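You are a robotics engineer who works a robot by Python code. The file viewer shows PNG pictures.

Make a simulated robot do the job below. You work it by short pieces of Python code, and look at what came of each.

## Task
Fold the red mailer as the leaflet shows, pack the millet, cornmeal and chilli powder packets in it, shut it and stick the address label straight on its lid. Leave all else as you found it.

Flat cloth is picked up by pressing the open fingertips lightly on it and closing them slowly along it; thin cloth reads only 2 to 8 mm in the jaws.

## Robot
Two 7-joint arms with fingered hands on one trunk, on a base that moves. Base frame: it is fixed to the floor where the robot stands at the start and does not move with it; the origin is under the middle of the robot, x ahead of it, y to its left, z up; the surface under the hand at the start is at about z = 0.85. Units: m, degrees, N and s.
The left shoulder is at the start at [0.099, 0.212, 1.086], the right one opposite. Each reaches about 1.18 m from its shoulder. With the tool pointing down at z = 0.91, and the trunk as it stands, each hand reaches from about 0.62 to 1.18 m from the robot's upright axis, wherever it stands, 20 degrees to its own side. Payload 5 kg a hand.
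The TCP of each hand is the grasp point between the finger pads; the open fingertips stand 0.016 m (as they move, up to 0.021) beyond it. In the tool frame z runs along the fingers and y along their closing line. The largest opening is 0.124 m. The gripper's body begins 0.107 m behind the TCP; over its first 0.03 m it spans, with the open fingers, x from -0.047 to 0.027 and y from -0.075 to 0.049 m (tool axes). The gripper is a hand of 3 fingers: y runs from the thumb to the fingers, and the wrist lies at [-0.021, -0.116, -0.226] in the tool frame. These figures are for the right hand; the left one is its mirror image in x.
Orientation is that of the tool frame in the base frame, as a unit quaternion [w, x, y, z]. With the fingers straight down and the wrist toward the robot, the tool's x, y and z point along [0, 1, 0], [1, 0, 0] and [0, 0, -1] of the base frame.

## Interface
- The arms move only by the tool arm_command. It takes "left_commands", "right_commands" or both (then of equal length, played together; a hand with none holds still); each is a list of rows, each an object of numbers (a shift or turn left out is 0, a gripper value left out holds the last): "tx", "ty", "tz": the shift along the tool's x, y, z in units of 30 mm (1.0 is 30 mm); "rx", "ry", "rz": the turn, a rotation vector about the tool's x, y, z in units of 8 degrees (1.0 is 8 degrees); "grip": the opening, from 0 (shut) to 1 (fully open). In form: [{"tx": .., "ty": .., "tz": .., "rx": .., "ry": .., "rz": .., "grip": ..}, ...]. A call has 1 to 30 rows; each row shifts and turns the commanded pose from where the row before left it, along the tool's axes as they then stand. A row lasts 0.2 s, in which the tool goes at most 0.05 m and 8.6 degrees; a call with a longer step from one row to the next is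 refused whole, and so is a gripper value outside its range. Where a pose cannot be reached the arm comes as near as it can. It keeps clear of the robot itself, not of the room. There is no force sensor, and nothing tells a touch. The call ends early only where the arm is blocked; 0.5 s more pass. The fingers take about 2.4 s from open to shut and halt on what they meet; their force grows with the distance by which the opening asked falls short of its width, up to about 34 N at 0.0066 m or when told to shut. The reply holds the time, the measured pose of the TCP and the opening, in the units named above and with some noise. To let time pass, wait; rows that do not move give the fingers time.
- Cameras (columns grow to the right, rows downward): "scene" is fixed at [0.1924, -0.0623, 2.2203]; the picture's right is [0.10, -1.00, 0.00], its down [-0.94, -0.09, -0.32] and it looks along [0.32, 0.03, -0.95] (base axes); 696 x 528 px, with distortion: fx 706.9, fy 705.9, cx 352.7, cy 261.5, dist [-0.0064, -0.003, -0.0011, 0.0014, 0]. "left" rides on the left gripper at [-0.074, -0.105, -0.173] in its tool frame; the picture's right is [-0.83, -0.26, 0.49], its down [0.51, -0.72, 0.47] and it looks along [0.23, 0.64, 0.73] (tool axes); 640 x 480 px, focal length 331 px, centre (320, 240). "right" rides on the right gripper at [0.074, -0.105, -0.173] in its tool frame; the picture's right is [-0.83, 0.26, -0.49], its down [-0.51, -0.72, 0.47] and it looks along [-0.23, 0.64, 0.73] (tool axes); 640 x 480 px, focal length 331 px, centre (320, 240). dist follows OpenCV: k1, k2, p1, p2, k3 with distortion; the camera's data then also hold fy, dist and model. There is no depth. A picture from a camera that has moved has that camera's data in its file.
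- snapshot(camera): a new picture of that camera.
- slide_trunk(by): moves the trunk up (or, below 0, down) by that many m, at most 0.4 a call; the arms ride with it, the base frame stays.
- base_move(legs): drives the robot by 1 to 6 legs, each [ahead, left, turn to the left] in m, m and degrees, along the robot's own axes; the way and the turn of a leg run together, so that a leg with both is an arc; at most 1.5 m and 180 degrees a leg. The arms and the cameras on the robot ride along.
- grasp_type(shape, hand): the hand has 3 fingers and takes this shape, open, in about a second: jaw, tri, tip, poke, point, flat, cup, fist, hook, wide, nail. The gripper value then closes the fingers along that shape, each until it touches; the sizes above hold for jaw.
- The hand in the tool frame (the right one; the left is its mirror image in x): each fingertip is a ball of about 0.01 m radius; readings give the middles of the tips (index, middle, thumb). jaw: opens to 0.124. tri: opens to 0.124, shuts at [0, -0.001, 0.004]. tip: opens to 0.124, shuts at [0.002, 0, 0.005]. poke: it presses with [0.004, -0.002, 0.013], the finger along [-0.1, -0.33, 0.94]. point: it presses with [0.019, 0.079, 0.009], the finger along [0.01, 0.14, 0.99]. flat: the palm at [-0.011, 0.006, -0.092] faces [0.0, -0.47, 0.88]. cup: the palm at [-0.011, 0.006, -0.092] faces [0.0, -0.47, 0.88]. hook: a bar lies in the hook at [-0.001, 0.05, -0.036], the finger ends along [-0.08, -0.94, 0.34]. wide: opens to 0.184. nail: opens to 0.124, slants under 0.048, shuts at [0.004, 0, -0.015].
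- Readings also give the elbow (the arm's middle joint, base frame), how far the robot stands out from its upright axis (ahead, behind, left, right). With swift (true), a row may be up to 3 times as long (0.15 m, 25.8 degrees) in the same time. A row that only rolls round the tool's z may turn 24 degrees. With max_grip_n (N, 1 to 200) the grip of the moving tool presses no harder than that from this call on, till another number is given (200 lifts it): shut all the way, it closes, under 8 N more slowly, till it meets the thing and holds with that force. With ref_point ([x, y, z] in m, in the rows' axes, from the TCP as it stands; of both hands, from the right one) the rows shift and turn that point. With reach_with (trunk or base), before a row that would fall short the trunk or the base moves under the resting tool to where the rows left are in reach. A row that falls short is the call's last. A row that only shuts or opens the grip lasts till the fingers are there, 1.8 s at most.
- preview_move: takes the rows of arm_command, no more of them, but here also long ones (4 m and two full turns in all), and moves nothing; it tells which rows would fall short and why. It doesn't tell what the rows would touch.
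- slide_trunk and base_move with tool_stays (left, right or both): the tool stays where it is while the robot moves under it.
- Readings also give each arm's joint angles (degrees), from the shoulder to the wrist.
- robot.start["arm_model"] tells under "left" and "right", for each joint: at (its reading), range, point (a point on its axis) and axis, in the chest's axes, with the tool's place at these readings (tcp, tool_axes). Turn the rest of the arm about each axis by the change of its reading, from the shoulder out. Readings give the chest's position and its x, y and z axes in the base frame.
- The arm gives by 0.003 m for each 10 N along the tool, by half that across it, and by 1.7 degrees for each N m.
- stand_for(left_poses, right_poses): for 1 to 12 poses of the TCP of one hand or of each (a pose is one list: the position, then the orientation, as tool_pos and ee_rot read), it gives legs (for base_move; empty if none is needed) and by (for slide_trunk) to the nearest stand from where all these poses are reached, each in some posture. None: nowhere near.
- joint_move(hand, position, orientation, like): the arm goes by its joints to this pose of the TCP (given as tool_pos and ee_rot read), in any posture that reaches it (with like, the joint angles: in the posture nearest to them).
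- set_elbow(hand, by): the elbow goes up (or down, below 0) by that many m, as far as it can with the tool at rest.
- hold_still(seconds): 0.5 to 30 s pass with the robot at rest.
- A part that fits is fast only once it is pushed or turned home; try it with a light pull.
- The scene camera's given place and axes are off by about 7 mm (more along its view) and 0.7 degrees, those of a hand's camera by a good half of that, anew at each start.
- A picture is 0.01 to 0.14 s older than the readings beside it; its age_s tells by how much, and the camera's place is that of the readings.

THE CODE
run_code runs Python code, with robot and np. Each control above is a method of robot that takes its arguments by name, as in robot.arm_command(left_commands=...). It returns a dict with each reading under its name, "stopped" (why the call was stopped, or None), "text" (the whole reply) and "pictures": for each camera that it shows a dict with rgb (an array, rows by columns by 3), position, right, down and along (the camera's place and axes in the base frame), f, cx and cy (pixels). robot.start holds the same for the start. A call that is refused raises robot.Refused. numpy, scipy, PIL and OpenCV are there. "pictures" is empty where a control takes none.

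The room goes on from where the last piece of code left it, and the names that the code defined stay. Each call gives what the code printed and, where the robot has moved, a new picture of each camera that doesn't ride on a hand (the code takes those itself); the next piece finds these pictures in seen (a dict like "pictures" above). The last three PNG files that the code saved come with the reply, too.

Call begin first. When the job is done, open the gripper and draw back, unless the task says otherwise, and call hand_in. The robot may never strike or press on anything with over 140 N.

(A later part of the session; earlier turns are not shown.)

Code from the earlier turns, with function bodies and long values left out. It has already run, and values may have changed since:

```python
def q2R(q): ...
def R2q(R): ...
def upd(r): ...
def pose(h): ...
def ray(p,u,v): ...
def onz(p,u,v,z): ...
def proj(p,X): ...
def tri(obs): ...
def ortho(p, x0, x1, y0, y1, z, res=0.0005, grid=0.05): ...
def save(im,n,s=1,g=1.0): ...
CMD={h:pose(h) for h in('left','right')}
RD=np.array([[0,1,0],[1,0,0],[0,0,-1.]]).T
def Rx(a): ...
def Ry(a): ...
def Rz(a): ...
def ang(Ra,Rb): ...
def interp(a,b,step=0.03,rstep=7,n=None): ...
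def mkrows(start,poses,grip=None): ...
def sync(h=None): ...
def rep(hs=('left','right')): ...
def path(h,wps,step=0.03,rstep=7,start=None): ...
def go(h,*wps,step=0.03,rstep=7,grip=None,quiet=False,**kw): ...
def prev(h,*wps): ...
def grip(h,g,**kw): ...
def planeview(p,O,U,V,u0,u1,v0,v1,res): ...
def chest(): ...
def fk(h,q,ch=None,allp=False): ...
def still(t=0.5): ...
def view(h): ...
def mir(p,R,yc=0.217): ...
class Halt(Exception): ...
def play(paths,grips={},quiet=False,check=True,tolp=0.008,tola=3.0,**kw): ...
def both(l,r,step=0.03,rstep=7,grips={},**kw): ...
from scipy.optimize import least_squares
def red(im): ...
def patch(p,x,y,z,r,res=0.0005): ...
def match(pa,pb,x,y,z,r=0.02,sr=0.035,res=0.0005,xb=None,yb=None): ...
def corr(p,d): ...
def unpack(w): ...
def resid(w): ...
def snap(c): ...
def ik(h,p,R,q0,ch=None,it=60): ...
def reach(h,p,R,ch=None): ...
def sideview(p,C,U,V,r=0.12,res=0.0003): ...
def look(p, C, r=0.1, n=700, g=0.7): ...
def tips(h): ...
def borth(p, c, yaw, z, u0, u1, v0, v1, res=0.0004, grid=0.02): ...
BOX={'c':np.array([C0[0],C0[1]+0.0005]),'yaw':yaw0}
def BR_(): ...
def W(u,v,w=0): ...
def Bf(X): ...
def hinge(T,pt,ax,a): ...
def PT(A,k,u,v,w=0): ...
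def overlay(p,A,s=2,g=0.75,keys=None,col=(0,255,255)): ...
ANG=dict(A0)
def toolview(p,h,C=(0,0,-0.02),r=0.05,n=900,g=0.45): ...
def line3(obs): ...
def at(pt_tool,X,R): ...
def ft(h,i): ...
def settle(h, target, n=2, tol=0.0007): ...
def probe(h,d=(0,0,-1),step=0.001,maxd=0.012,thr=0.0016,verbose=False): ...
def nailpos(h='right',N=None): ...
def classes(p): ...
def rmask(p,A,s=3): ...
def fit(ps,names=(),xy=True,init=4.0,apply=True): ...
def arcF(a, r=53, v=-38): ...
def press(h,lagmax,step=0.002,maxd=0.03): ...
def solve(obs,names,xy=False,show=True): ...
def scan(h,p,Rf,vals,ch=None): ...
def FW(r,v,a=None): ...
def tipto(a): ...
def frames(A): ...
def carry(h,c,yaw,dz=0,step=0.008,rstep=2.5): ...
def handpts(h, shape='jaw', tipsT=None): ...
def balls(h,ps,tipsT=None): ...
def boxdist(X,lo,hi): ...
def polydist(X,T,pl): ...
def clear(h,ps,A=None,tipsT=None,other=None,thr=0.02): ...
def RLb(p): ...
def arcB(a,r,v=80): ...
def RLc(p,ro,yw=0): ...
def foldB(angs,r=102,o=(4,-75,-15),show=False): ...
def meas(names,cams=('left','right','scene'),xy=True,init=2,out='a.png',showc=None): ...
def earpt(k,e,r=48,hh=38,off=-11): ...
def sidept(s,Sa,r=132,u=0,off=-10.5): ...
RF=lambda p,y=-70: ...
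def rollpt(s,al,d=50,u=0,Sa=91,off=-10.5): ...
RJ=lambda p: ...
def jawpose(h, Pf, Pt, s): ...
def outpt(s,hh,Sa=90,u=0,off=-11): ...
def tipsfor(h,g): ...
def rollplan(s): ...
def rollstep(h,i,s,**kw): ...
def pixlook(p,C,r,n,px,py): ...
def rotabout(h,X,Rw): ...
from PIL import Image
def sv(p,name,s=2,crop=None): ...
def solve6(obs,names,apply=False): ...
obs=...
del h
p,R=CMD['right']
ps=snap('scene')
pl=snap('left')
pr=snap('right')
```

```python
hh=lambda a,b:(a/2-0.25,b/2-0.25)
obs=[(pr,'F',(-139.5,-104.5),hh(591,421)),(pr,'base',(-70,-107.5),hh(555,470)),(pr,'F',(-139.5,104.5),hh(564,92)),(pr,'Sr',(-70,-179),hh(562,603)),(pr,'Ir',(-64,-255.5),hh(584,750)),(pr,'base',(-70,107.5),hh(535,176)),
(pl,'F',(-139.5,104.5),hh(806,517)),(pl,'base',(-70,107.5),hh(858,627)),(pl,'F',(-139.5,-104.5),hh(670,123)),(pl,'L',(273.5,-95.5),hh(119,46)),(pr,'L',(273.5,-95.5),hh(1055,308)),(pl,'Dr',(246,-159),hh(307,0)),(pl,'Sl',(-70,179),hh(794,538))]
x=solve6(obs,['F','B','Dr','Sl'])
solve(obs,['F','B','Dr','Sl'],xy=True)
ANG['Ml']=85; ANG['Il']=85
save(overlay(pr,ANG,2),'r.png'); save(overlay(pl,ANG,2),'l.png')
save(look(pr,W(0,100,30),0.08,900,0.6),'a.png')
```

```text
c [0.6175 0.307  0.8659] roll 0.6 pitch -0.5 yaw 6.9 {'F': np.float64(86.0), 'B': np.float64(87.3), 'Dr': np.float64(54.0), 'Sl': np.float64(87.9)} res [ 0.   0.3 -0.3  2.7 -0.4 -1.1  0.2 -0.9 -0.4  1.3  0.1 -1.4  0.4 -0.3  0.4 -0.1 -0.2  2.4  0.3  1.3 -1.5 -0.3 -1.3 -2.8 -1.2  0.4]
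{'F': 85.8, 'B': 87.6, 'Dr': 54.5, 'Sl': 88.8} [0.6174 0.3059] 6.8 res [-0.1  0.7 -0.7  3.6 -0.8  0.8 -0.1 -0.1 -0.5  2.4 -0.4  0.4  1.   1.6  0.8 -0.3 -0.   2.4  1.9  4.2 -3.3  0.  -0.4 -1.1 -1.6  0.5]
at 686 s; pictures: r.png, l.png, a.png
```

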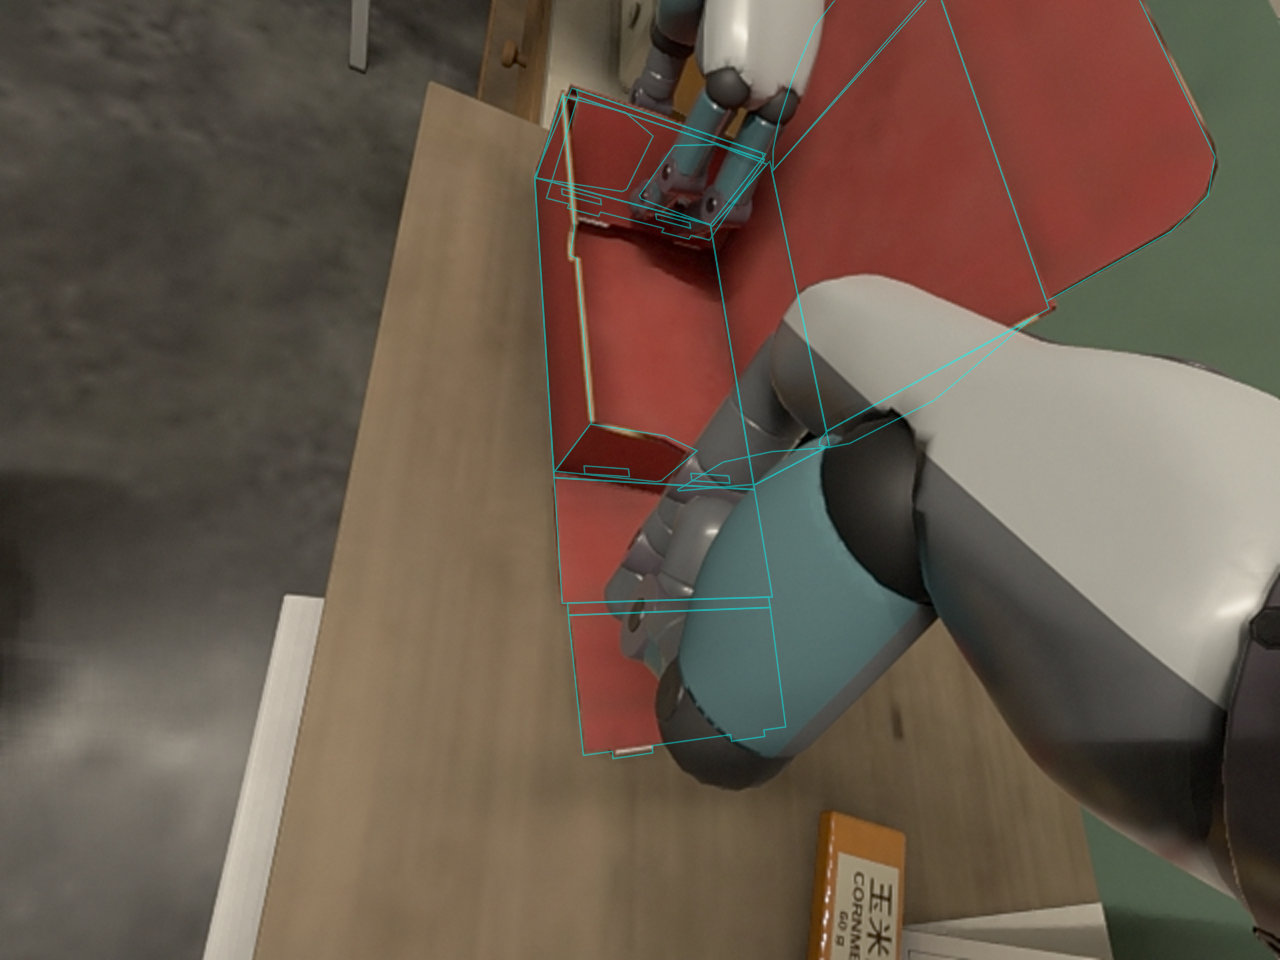

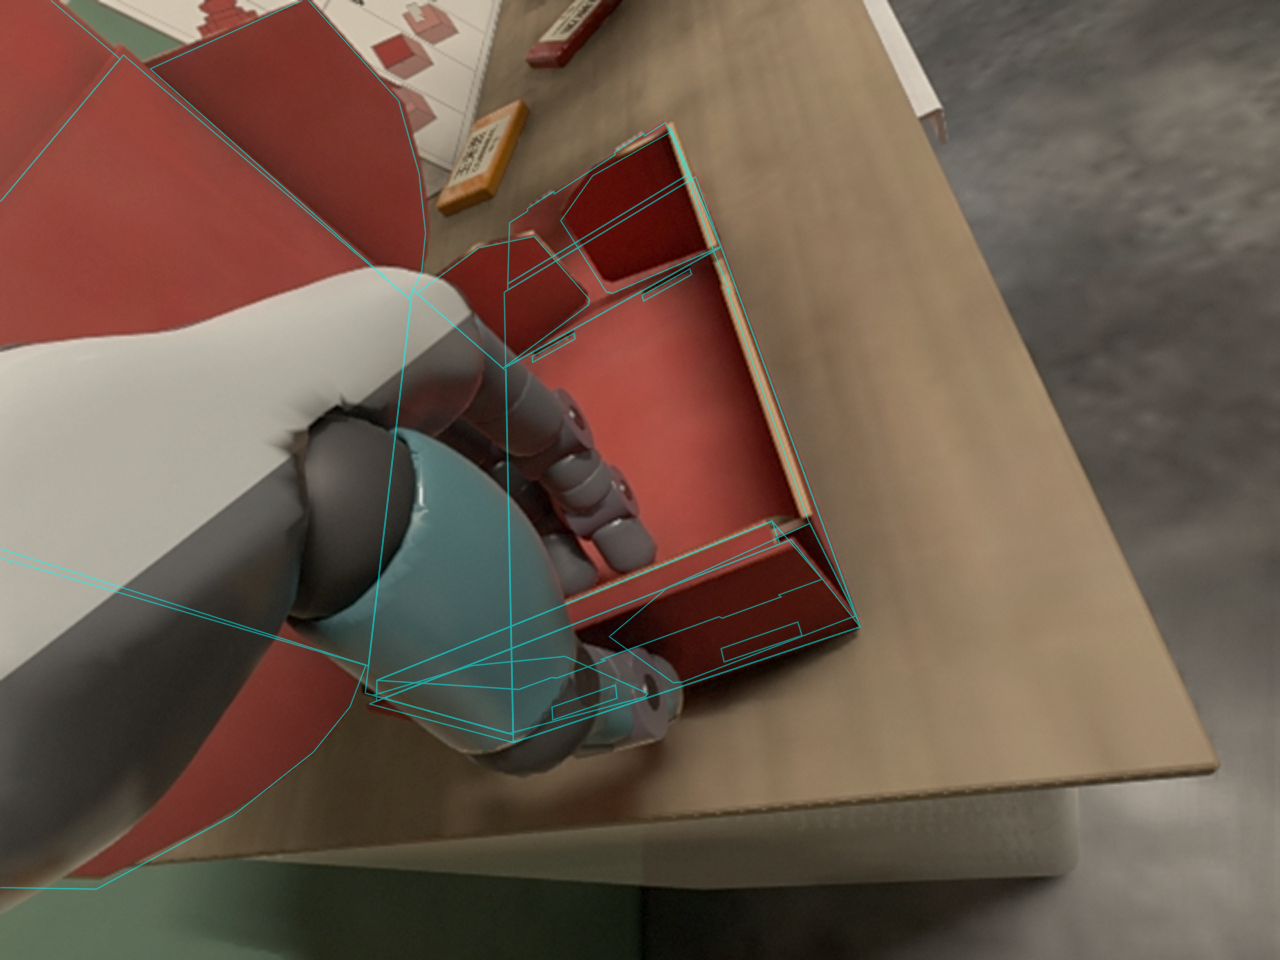

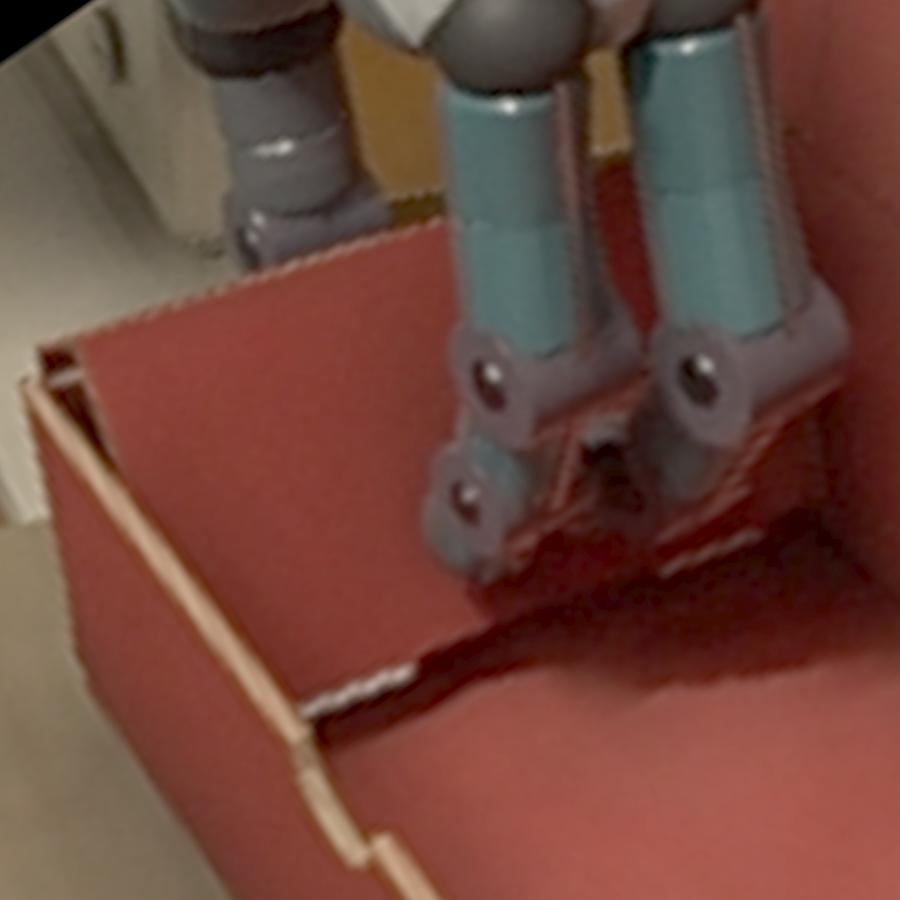

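```python
print(Bf(pose('left')[0]),Bf(tips('left')).round(1))
solve([(pr,'Il',(-25,259),hh(608,225)),(pr,'Il',(25,259),hh(675,242)),(pr,'Il',(-67,185.5),hh(577,92))],['Ml','Il'])
print(Bf(PT(ANG,'Il',0,259)))
```

```text
[-6.3867 96.0589 42.5   ] [[-11.2  73.3  37.8]
 [ 12.2  73.7  39.1]
 [ -9.7 122.9  37.7]]
{'Ml': 47.5, 'Il': 105.7} [0.6174 0.3059] 6.8 res [-0.7  1.1 -1.7  0.6  1.3 -1.5]
[-0.     69.7982 11.0313]
at 686 s; pictures: none, as the robot has not moved
```

```python
def pinchpose(h,s,u,v,w,roll): return (W(u,s*v,w),BR_()@Rx(s*roll)@Rz(-90*s)@RD)
for roll in (0,10,15,20,25):
    for g,v,A in((0.33,95,{}),(0.12,100,{'Ml':85,'Il':82}),(0.06,104.5,{'Ml':90,'Il':90,'Sl':90})):
        P=pinchpose('left',1,-6,v,27,roll)
        print(roll,g,clear('left',P,A,tipsfor('left',g),thr=0.012))
    print(reach('left',*P))
for n,a,b,r in handpts('left',tipsT=tipsfor('left',0.06)): print(n,a.round(3),b.round(3),r)
```

```text
0 0.33 Il:-1(middle2) FEl:3(thumb2) Sl:4(thumb2) BEl:7(thumb2) board:11(thumb2)
0 0.12 FEl:-5(thumb2) Sl:-4(thumb2) Il:-4(middle2) BEl:2(thumb2) board:11(thumb2)
0 0.06 FEl:-4(thumb2) Sl:-3(thumb2) Il:-1(index2) BEl:2(thumb2) board:11(thumb2)
(array([111.,  49., -63.,  90., 106., -78., -45.]), np.float64(0.0), np.float64(36.7))
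10 0.33 Il:-4(middle2) FEl:4(thumb2) Sl:4(thumb2) base:7(index2) BEl:8(thumb2) board:8(index2) Ml:10(thumb2)
10 0.12 Il:-5(middle2) FEl:-4(thumb2) Sl:-3(thumb2) BEl:2(thumb2) Ml:4(thumb2) base:9(index2) board:10(index2)
10 0.06 FEl:-4(thumb2) Sl:-2(thumb2) Il:-2(middle2) BEl:3(thumb2) Ml:7(thumb2) base:10(index2) board:11(index2)
(array([117.,  46., -69.,  90., 101., -83., -40.]), np.float64(0.0), np.float64(32.0))
15 0.33 Il:-6(middle2) FEl:3(thumb2) Sl:4(thumb2) base:4(index2) board:5(index2) Ml:6(thumb2) BEl:8(thumb2)
15 0.12 Il:-7(index2) FEl:-4(thumb2) Sl:-3(thumb2) Ml:0(thumb2) BEl:2(thumb2) base:8(index2) board:9(index2)
15 0.06 FEl:-3(thumb2) Il:-2(index2) Sl:-2(thumb2) BEl:3(thumb2) Ml:3(thumb2) base:9(index2) board:10(index2)
(array([119.,  45., -72.,  89.,  98., -85., -39.]), np.float64(0.0), np.float64(29.6))
20 0.33 Il:-7(index2) Sl:2(thumb2) Ml:2(thumb2) base:2(index2) FEl:2(thumb2) board:3(index2) BEl:7(thumb2)
20 0.12 Il:-8(middle2) FEl:-4(thumb2) Sl:-4(thumb2) Ml:-4(thumb2) BEl:2(thumb2) base:7(index2) board:7(index2)
20 0.06 FEl:-3(thumb2) Il:-3(index2) Sl:-2(thumb2) Ml:-1(thumb2) BEl:3(thumb2) base:8(index2) board:9(index2)
(array([121.,  43., -75.,  89.,  96., -88., -37.]), np.float64(0.0), np.float64(27.2))
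25 0.33 Il:-6(index2) Ml:-2(thumb2) Sl:-2(thumb2) FEl:0(thumb2) base:0(index2) board:1(index2) BEl:6(thumb2)
25 0.12 Il:-9(index2) Ml:-7(thumb2) Sl:-7(thumb2) FEl:-6(thumb2) BEl:2(thumb2) base:5(index2) board:6(index2)
25 0.06 FEl:-5(thumb2) Ml:-5(thumb2) Sl:-5(thumb2) Il:-4(index2) BEl:3(thumb2) base:7(index2) board:8(index2)
(array([124.,  42., -78.,  88.,  95., -90., -36.]), np.float64(0.0), np.float64(24.9))
index1 [-0.008  0.038 -0.1  ] [-0.008  0.034 -0.039] 0.011
index2 [-0.008  0.034 -0.039] [-0.008  0.013  0.005] 0.01
middle1 [ 0.015  0.04  -0.098] [ 0.016  0.05  -0.038] 0.011
middle2 [ 0.016  0.05  -0.038] [0.016 0.013 0.005] 0.01
thumb1 [-0.005 -0.04  -0.125] [-0.003 -0.039 -0.063] 0.019
thumb2 [-0.003 -0.039 -0.063] [ 0.    -0.013  0.004] 0.0125
palm [-0.008  0.038 -0.1  ] [ 0.003 -0.055 -0.158] 0.017
palm [ 0.015  0.04  -0.098] [ 0.003 -0.055 -0.158] 0.017
wrist [ 0.003 -0.085 -0.192] [ 0.021 -0.116 -0.226] 0.048
cam [-0.074 -0.105 -0.173] [-0.074 -0.11  -0.18 ] 0.025
cam [-0.074 -0.11  -0.18 ] [-0.   -0.09 -0.19] 0.012
at 686 s; pictures: none, as the robot has not moved
```

```python
sync('left')
go('left',pinchpose('left',1,-6,94,42,0),step=0.004,rstep=3,grip=0.38)
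go('left',pinchpose('left',1,-6,94,30,14),step=0.004,rstep=3)
print(Bf(tips('left')).round(1))
def closing(h,s,u,v0,v1,g0,g1,w0,w1,roll,n=10,**kw):
    ps_=[pinchpose(h,s,u,v0+(v1-v0)*t,w0+(w1-w0)*t,roll) for t in np.linspace(0,1,n+1)[1:]]
    gs=list(g0+(g1-g0)*np.linspace(0,1,n+1)[1:])
    play({h:ps_},{h:gs},**kw)
closing('left',1,-6,94,101,0.38,0.16,30,29,14,max_grip_n=15)
print(Bf(tips('left')).round(1))
pl=snap('left'); pr=snap('right')
save(look(pr,W(0,100,30),0.08,900,0.6),'a.png'); sv(pl,'l.png',2)
```

```text
left pos [0.6007 0.3987 0.9069] err [0.3 0.2 0.9] ang 0.2 open 0.0444 t 687.2
left pos [0.6011 0.3993 0.8951] err [0.7 0.8 1.1] ang 0.3 open 0.0475 t 688.8
[[-14.2  62.6  17.4]
 [  9.9  62.6  19.4]
 [ -5.2 129.   35.1]]
left pos [0.6017 0.4085 0.8911] err [ 2.1  3.  -1.9] ang 0.2 open 0.0202 t 691.8
[[-11.4  86.2  17.6]
 [ 10.9  85.7  17.2]
 [ -3.4 126.   28.7]]
at 692 s; pictures: scene, a.png, l.png
```

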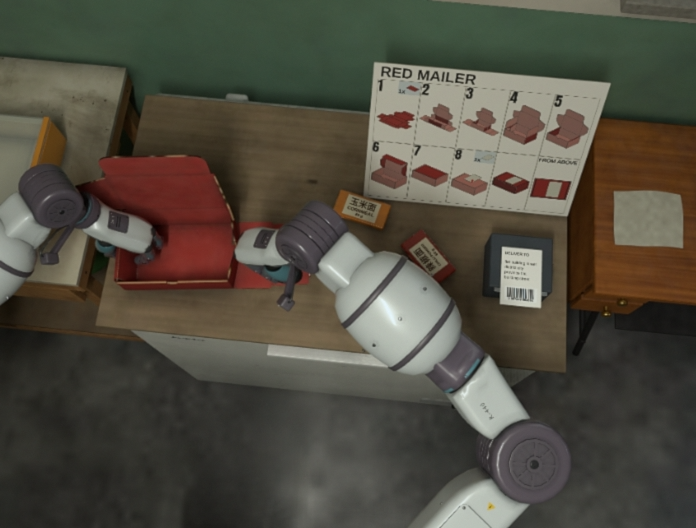

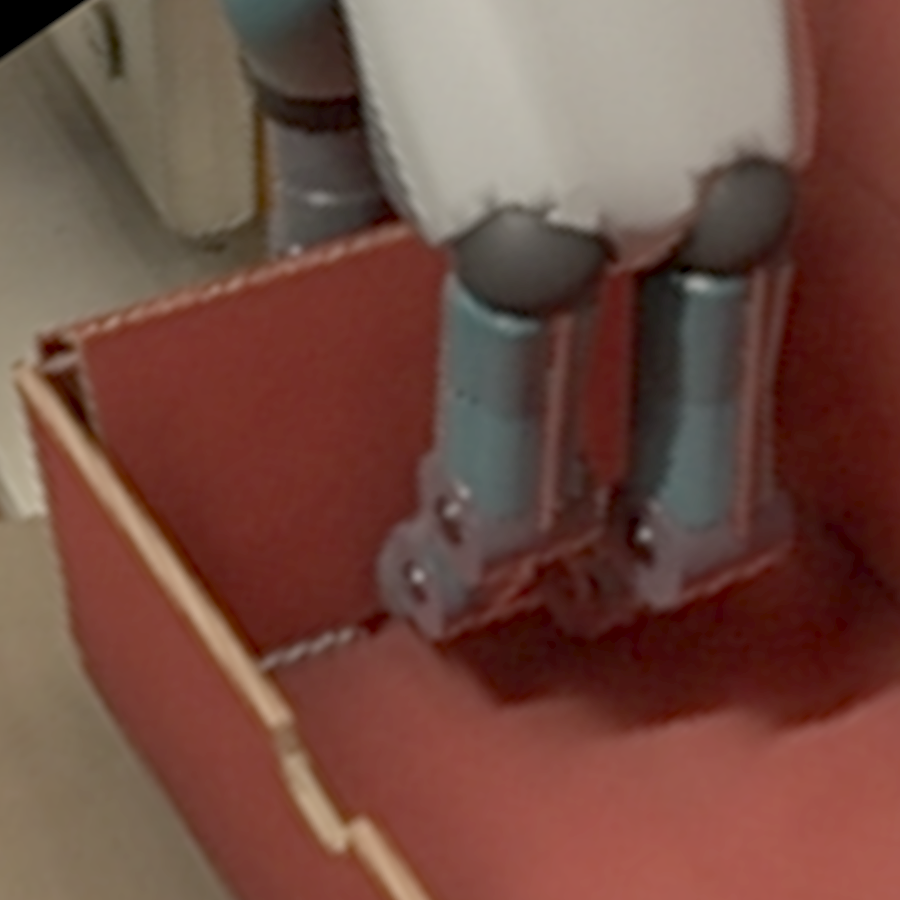

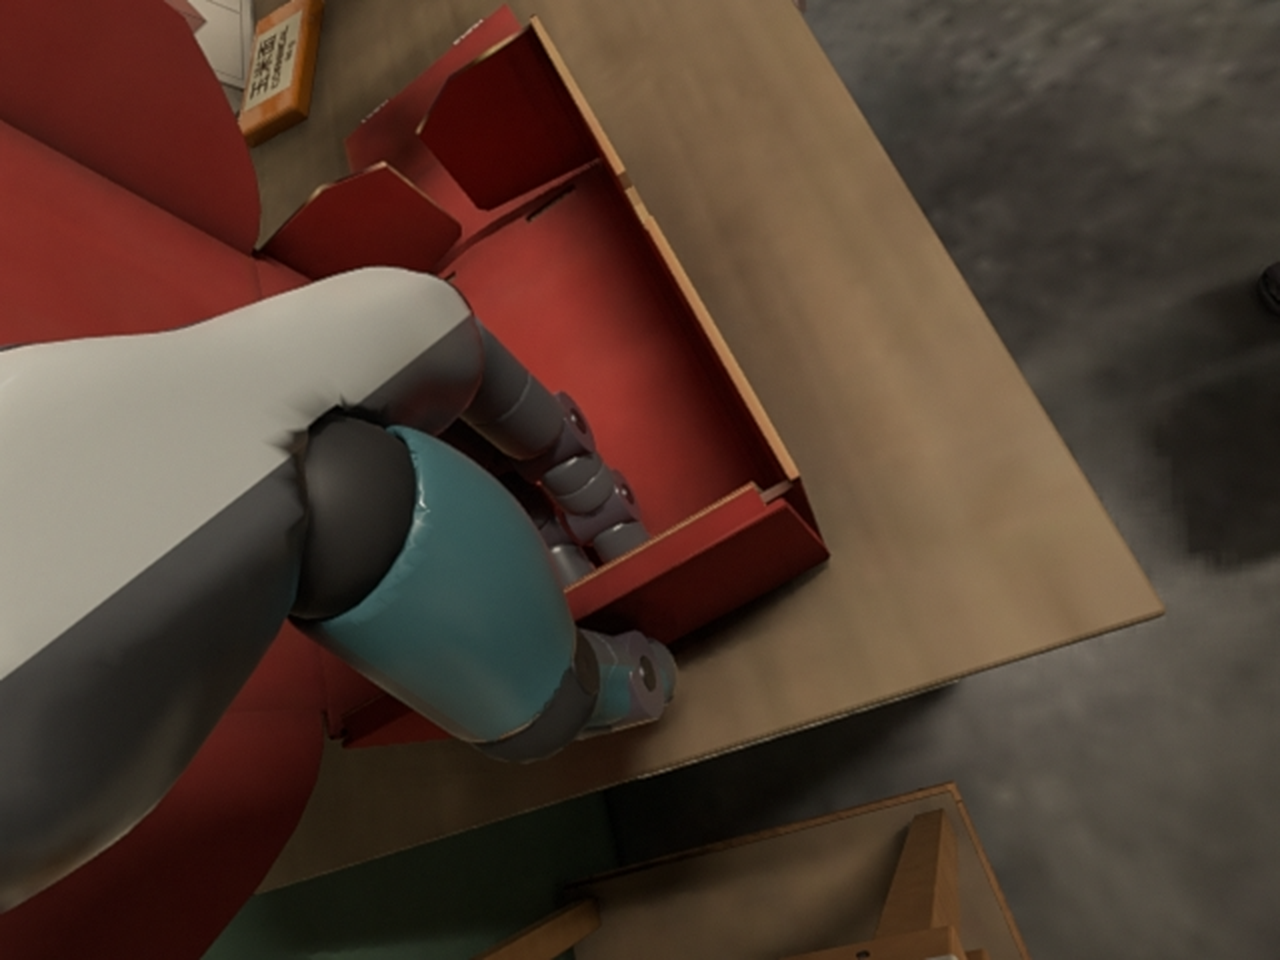

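```python
closing('left',1,-6,101,104,0.16,0.04,29,30,14,n=6,max_grip_n=20)
print(Bf(tips('left')).round(1))
grip('left',0.0,max_grip_n=20); still(0.5); rep(['left'])
print(Bf(tips('left')).round(1))
pl=snap('left'); pr=snap('right')
save(look(pr,W(0,100,30),0.08,900,0.6),'a.png'); sv(pl,'l.png',2)
```

```text
left pos [0.5993 0.4084 0.8927] err [ 0.1 -0.  -1.3] ang 0.3 open 0.0116 t 693.4
[[-14.2  92.3  21.1]
 [  9.8  91.9  21.6]
 [ -6.2 115.3  29.4]]
left opening 0.0119 [[-0.0082, 0.0132, 0.0045], [0.0148, 0.0137, 0.0045], [-0.0003, -0.0112, 0.0021]]
left pos [0.5993 0.4084 0.8927] err [ 0.1 -0.  -1.3] ang 0.4 open 0.0119 t 694.4
[[-14.2  92.3  21.1]
 [  8.8  91.7  21.1]
 [ -6.2 115.3  29.4]]
at 694 s; pictures: scene, a.png, l.png
```

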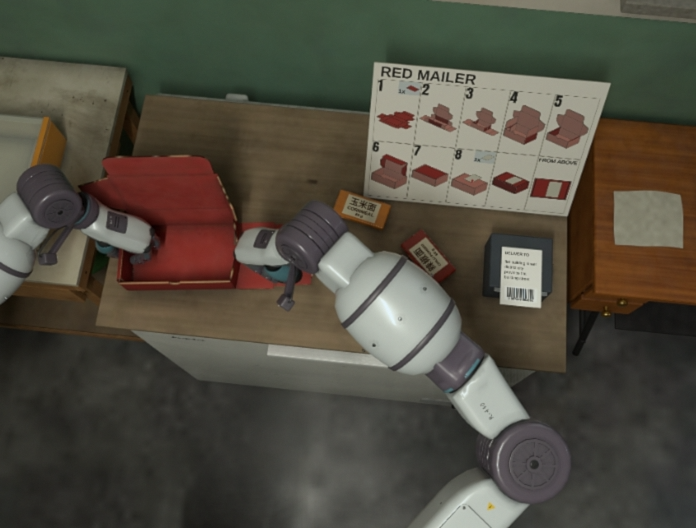

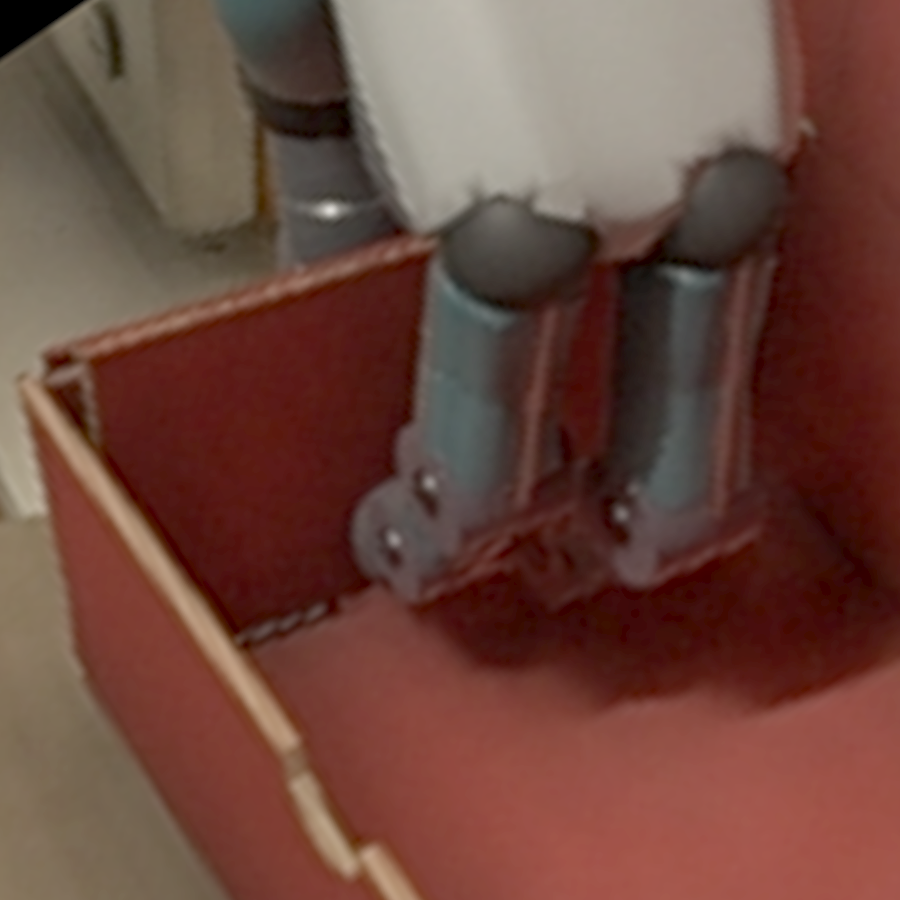

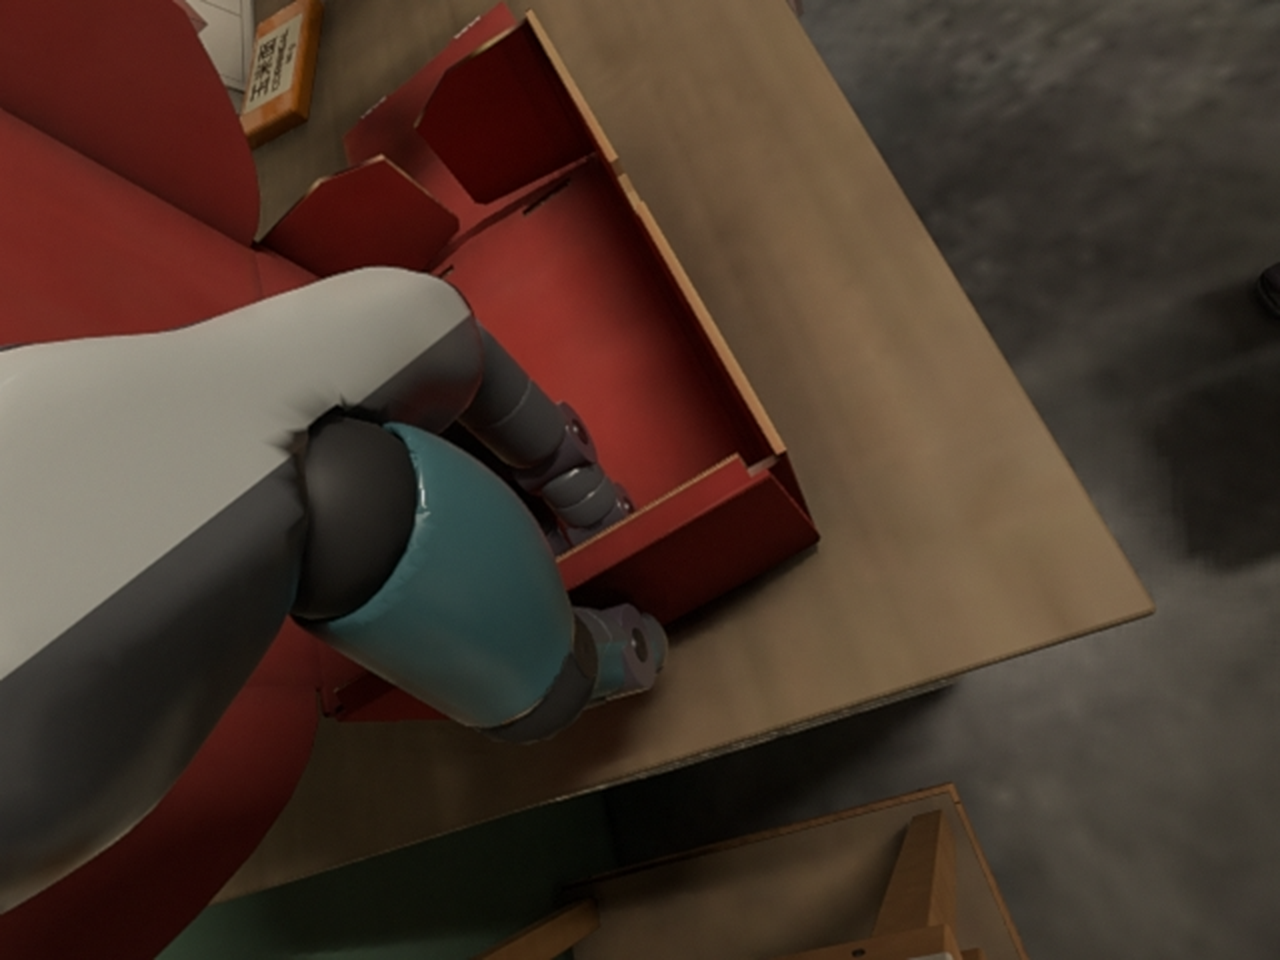

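```python
go('left',pinchpose('left',1,-6,104,27,7),step=0.001,rstep=1.5); still(0.4); print(Bf(tips('left')).round(1))
pr0=snap('right')
closing('left',1,-6,104,102,0.0,0.25,27,29,7,n=10)
print(Bf(tips('left')).round(1))
pl=snap('left'); pr=snap('right')
save(np.hstack([look(pr0,W(0,100,30),0.08,800,0.6),look(pr,W(0,100,30),0.08,800,0.6)]),'a.png'); sv(pl,'l.png',2)
```

```text
left pos [0.6    0.4107 0.8913] err [0.8 2.3 0.3] ang 0.3 open 0.0108 t 695.7
Traceback (most recent call last):
  File "code96", line 2, in <module>
    go('left',pinchpose('left',1,-6,104,27,7),step=0.001,rstep=1.5); still(0.4); print(Bf(tips('left')).round(1))
                                                                     ~~~~~^^^^^
  File "code9", line 2, in still
    def still(t=0.5): return upd(robot.hold_still(seconds=t))
                                 ~~~~~~~~~~~~~~~~^^^^^^^^^^^
Refused: 0.4 is not a number from 0.5 to 30
at 696 s; pictures: scene
```

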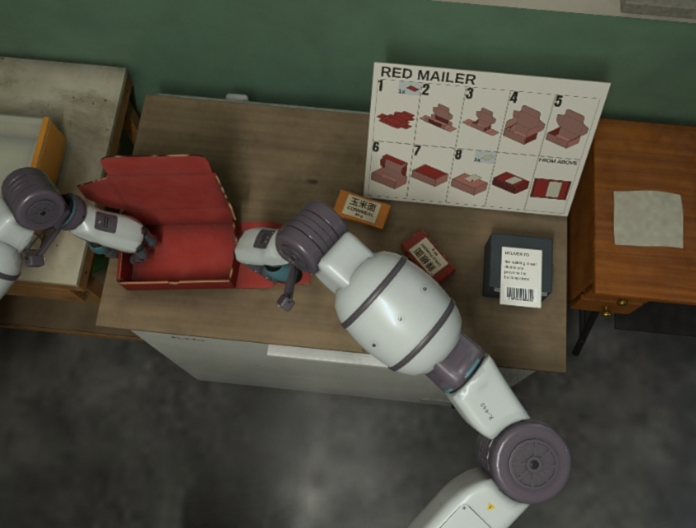

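```python
still(0.5); print(Bf(tips('left')).round(1))
pr0=snap('right')
closing('left',1,-6,104,102,0.0,0.25,27,29,7,n=10)
print(Bf(tips('left')).round(1))
pl=snap('left'); pr=snap('right')
save(np.hstack([look(pr0,W(0,100,30),0.08,800,0.6),look(pr,W(0,100,30),0.08,800,0.6)]),'a.png'); sv(pl,'l.png',2)
```

```text
[[-13.2  93.6  21.1]
 [ 10.7  92.7  21.8]
 [ -5.1 117.4  26.5]]
left pos [0.599  0.4074 0.8913] err [-0.5  1.  -1.7] ang 0.4 open 0.0319 t 699.1
[[-14.7  77.8  19.2]
 [  8.6  79.4  19.2]
 [ -5.2 130.2  28.8]]
at 699 s; pictures: scene, a.png, l.png
```

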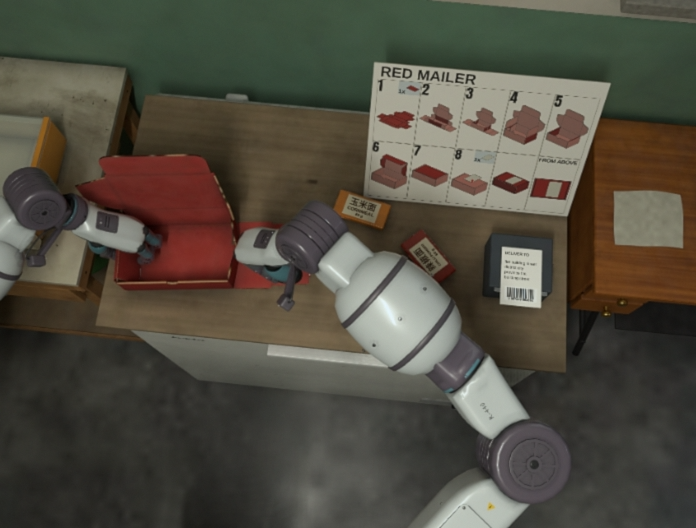

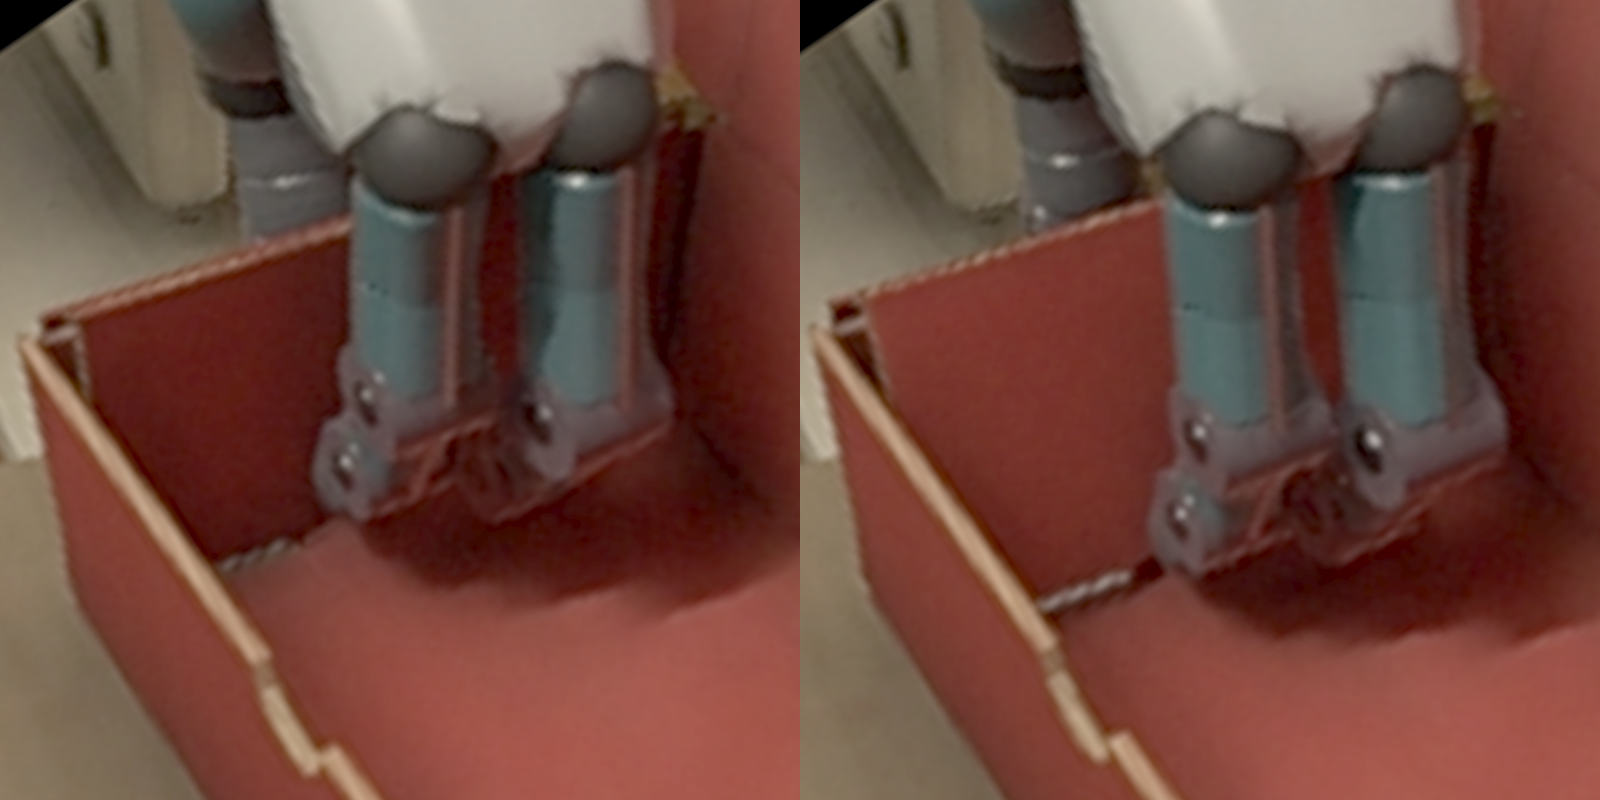

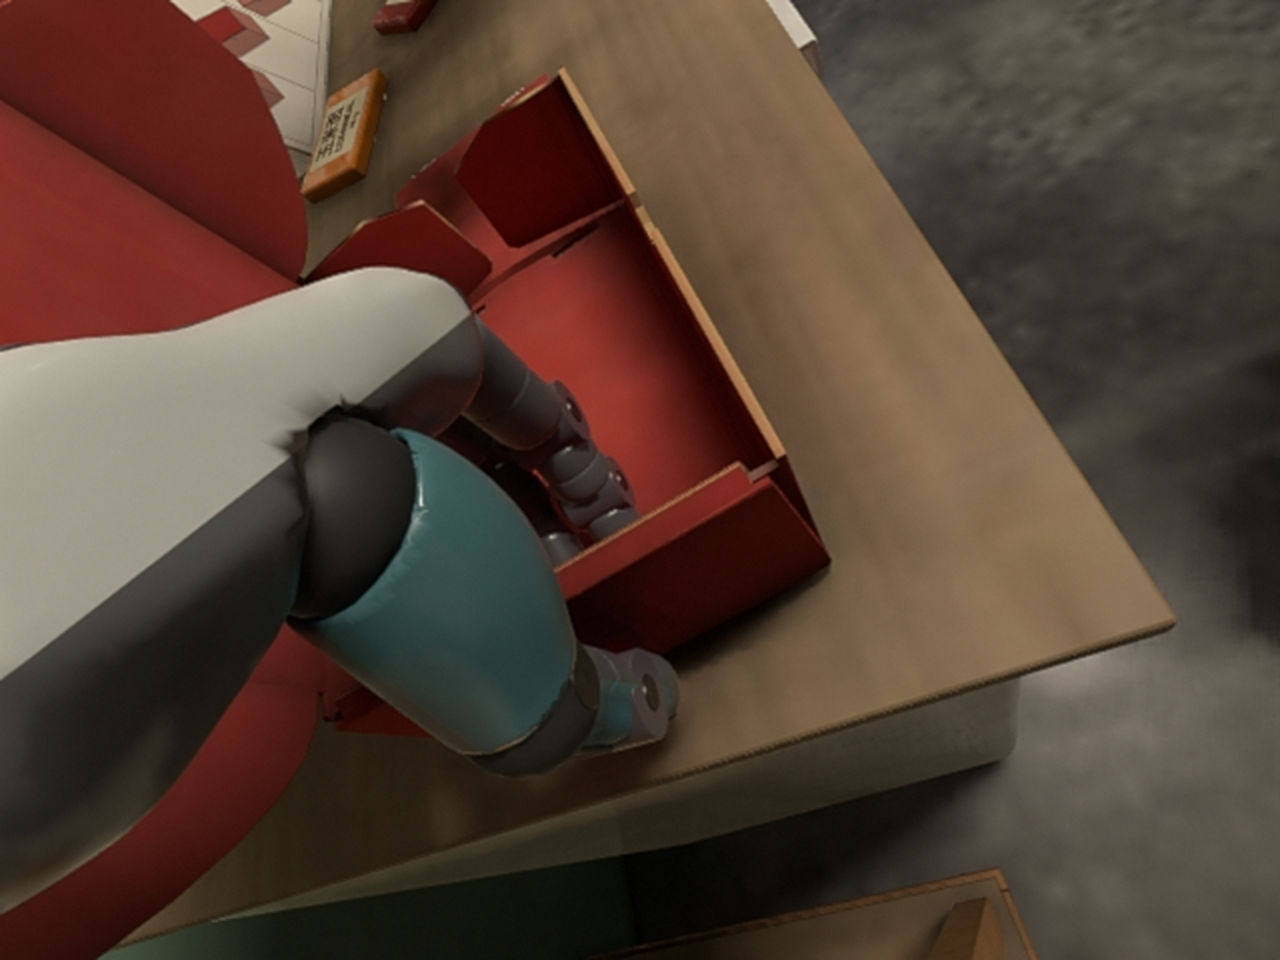

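```python
go('left',pinchpose('left',1,-6,101,30,12),step=0.003,rstep=2.5,quiet=True)
closing('left',1,-6,101,104.5,0.25,0.0,30,30,12,n=10,max_grip_n=20); still(0.5)
print(Bf(tips('left')).round(1))
P0=snap('right')
for roll,w in((14,28),(16,26),(18,24),(19,22)):
    go('left',pinchpose('left',1,-6,104.5,w,roll),step=0.001,rstep=1)
    print(Bf(tips('left')).round(1).tolist())
pl=snap('left'); pr=snap('right')
save(np.hstack([look(P0,W(-20,100,30),0.07,800,0.5),look(pr,W(-20,100,30),0.07,800,0.5)]),'a.png'); sv(pl,'l.png',2)
```

```text
left pos [0.6011 0.41   0.8929] err [ 1.9  1.1 -1.1] ang 0.2 open 0.0127 t 702.3
[[-11.7  93.4  22.5]
 [ 10.6  92.6  22.3]
 [ -3.9 117.7  29.2]]
left pos [0.5998 0.4085 0.8926] err [ 0.6 -0.4  0.6] ang 0.4 open 0.0128 t 703.6
[[-13.1, 92.4, 21.7], [10.1, 91.2, 22.1], [-5.4, 116.4, 29.2]]
left pos [0.5997 0.4081 0.8922] err [ 0.5 -0.8  2.2] ang 0.3 open 0.0127 t 704.5
[[-13.7, 93.1, 22.1], [9.6, 91.9, 22.1], [-5.4, 116.7, 29.9]]
left pos [0.5994 0.408  0.8917] err [ 0.2 -0.9  3.7] ang 0.3 open 0.0125 t 705.3
[[-15.2, 92.4, 21.3], [9.2, 92.0, 21.2], [-5.7, 116.6, 29.9]]
left pos [0.5997 0.4077 0.8913] err [ 0.5 -1.2  5.3] ang 0.9 open 0.0128 t 706.0
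[[-14.9, 92.1, 20.8], [9.5, 91.7, 20.7], [-5.5, 116.3, 29.6]]
at 706 s; pictures: scene, a.png, l.png
```

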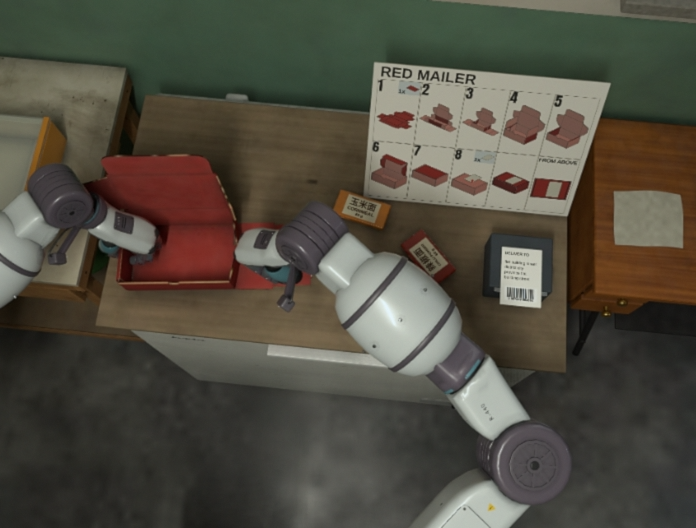

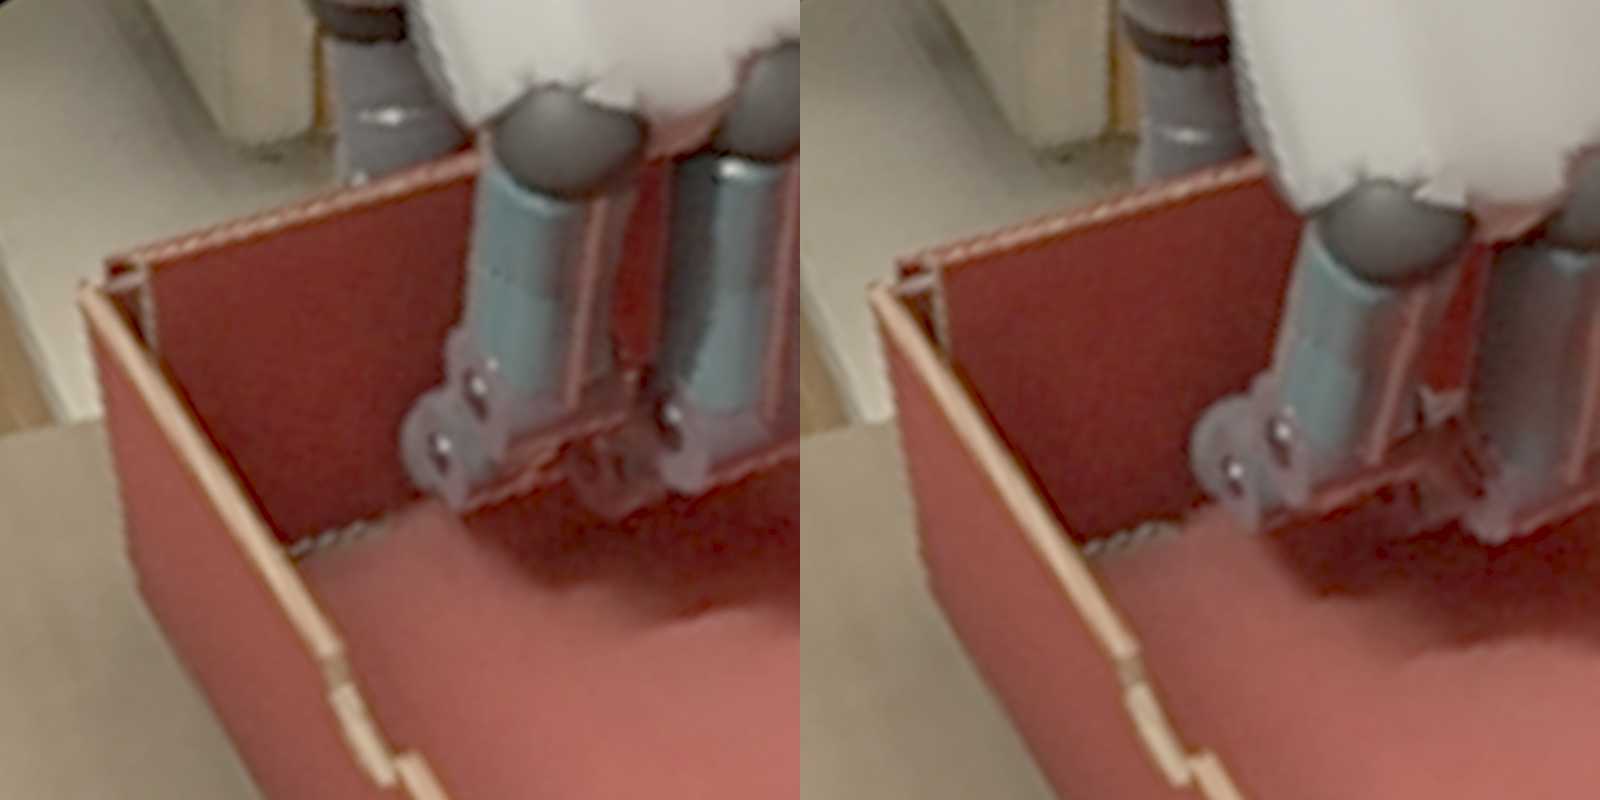

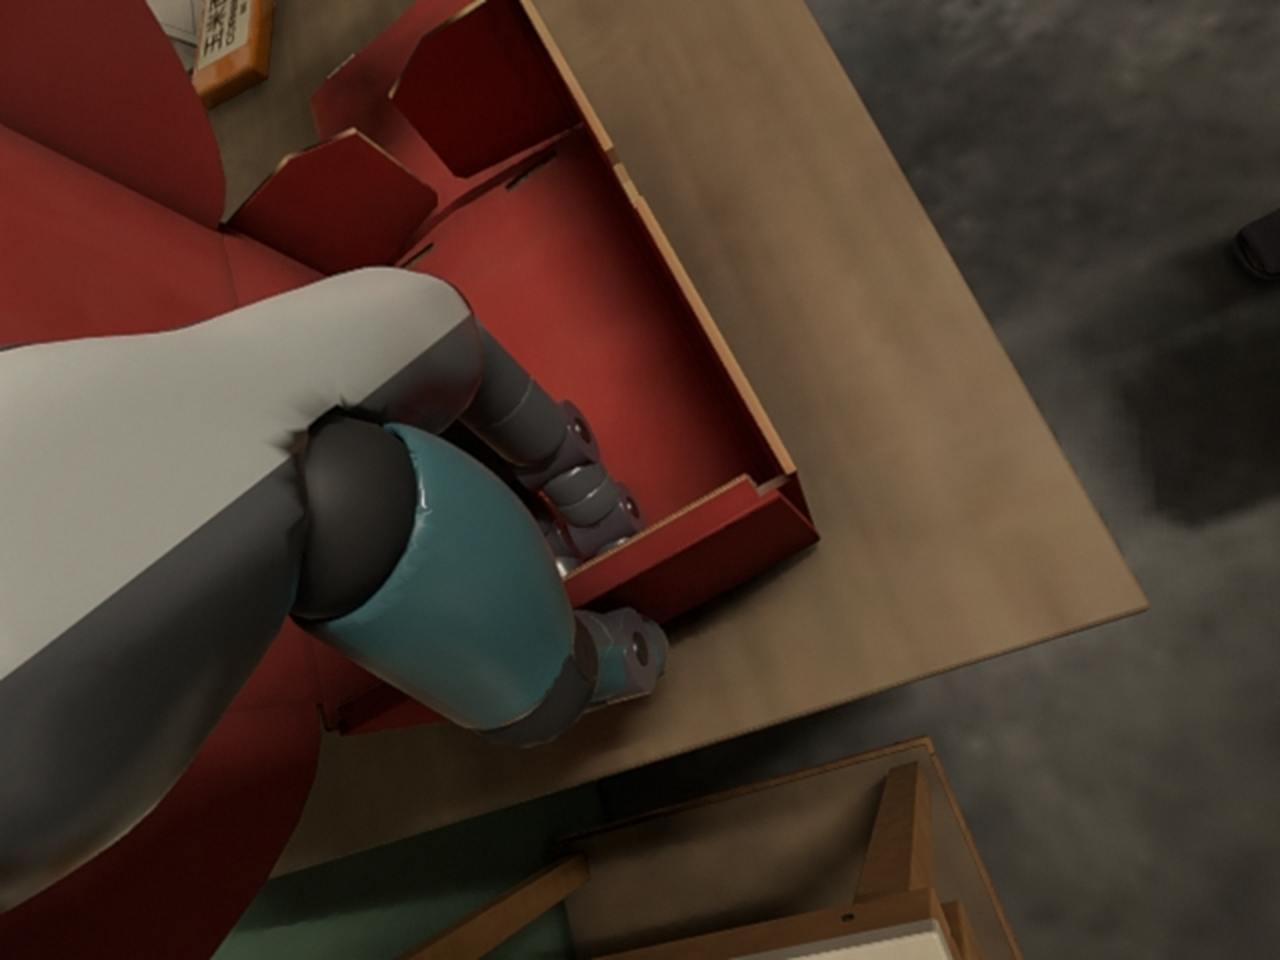

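```python
ims=[]
for g in (0.09,0.12,0.16,0.22):
    grip('left',g); still(0.5); rep(['left']); print(Bf(tips('left')).round(1).tolist())
    ims.append(look(snap('right'),W(-30,100,25),0.055,500,0.5))
save(np.vstack([np.hstack(ims[:2]),np.hstack(ims[2:])]),'a.png')
```

```text
left opening 0.0118 [[-0.0073, 0.0125, 0.0035], [0.0156, 0.0122, 0.0026], [-0.0001, -0.0152, 0.0025]]
left pos [0.6007 0.4073 0.8868] err [ 1.5 -1.6  0.8] ang 0.3 open 0.0125 t 707.3
[[-14.0, 90.6, 14.2], [11.1, 89.6, 15.3], [-4.8, 117.9, 25.4]]
left opening 0.0145 [[-0.0089, 0.0156, 0.0039], [0.0155, 0.0154, 0.0044], [0.0001, -0.0158, 0.0031]]
left pos [0.6007 0.4091 0.8841] err [ 1.5  0.2 -1.9] ang 0.3 open 0.0145 t 708.4
[[-13.3, 91.0, 11.2], [11.1, 91.4, 10.9], [-4.4, 120.4, 22.4]]
left opening 0.0208 [[-0.0088, 0.0174, 0.0041], [0.0164, 0.018, 0.0041], [0.0, -0.0185, 0.0027]]
left pos [0.6005 0.4089 0.8843] err [ 1.3 -0.  -1.7] ang 0.3 open 0.02 t 709.7
[[-13.4, 89.2, 10.7], [11.8, 88.7, 10.6], [-4.7, 122.7, 23.9]]
left opening 0.0269 [[-0.0083, 0.0216, 0.0048], [0.0163, 0.0232, 0.0051], [0.0018, -0.0254, 0.0038]]
left pos [0.6006 0.4096 0.8876] err [1.4 0.7 1.6] ang 0.3 open 0.027 t 711.2
[[-12.9, 84.7, 11.9], [12.1, 83.5, 11.5], [-2.8, 130.2, 28.4]]
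at 711 s; pictures: scene, a.png
```

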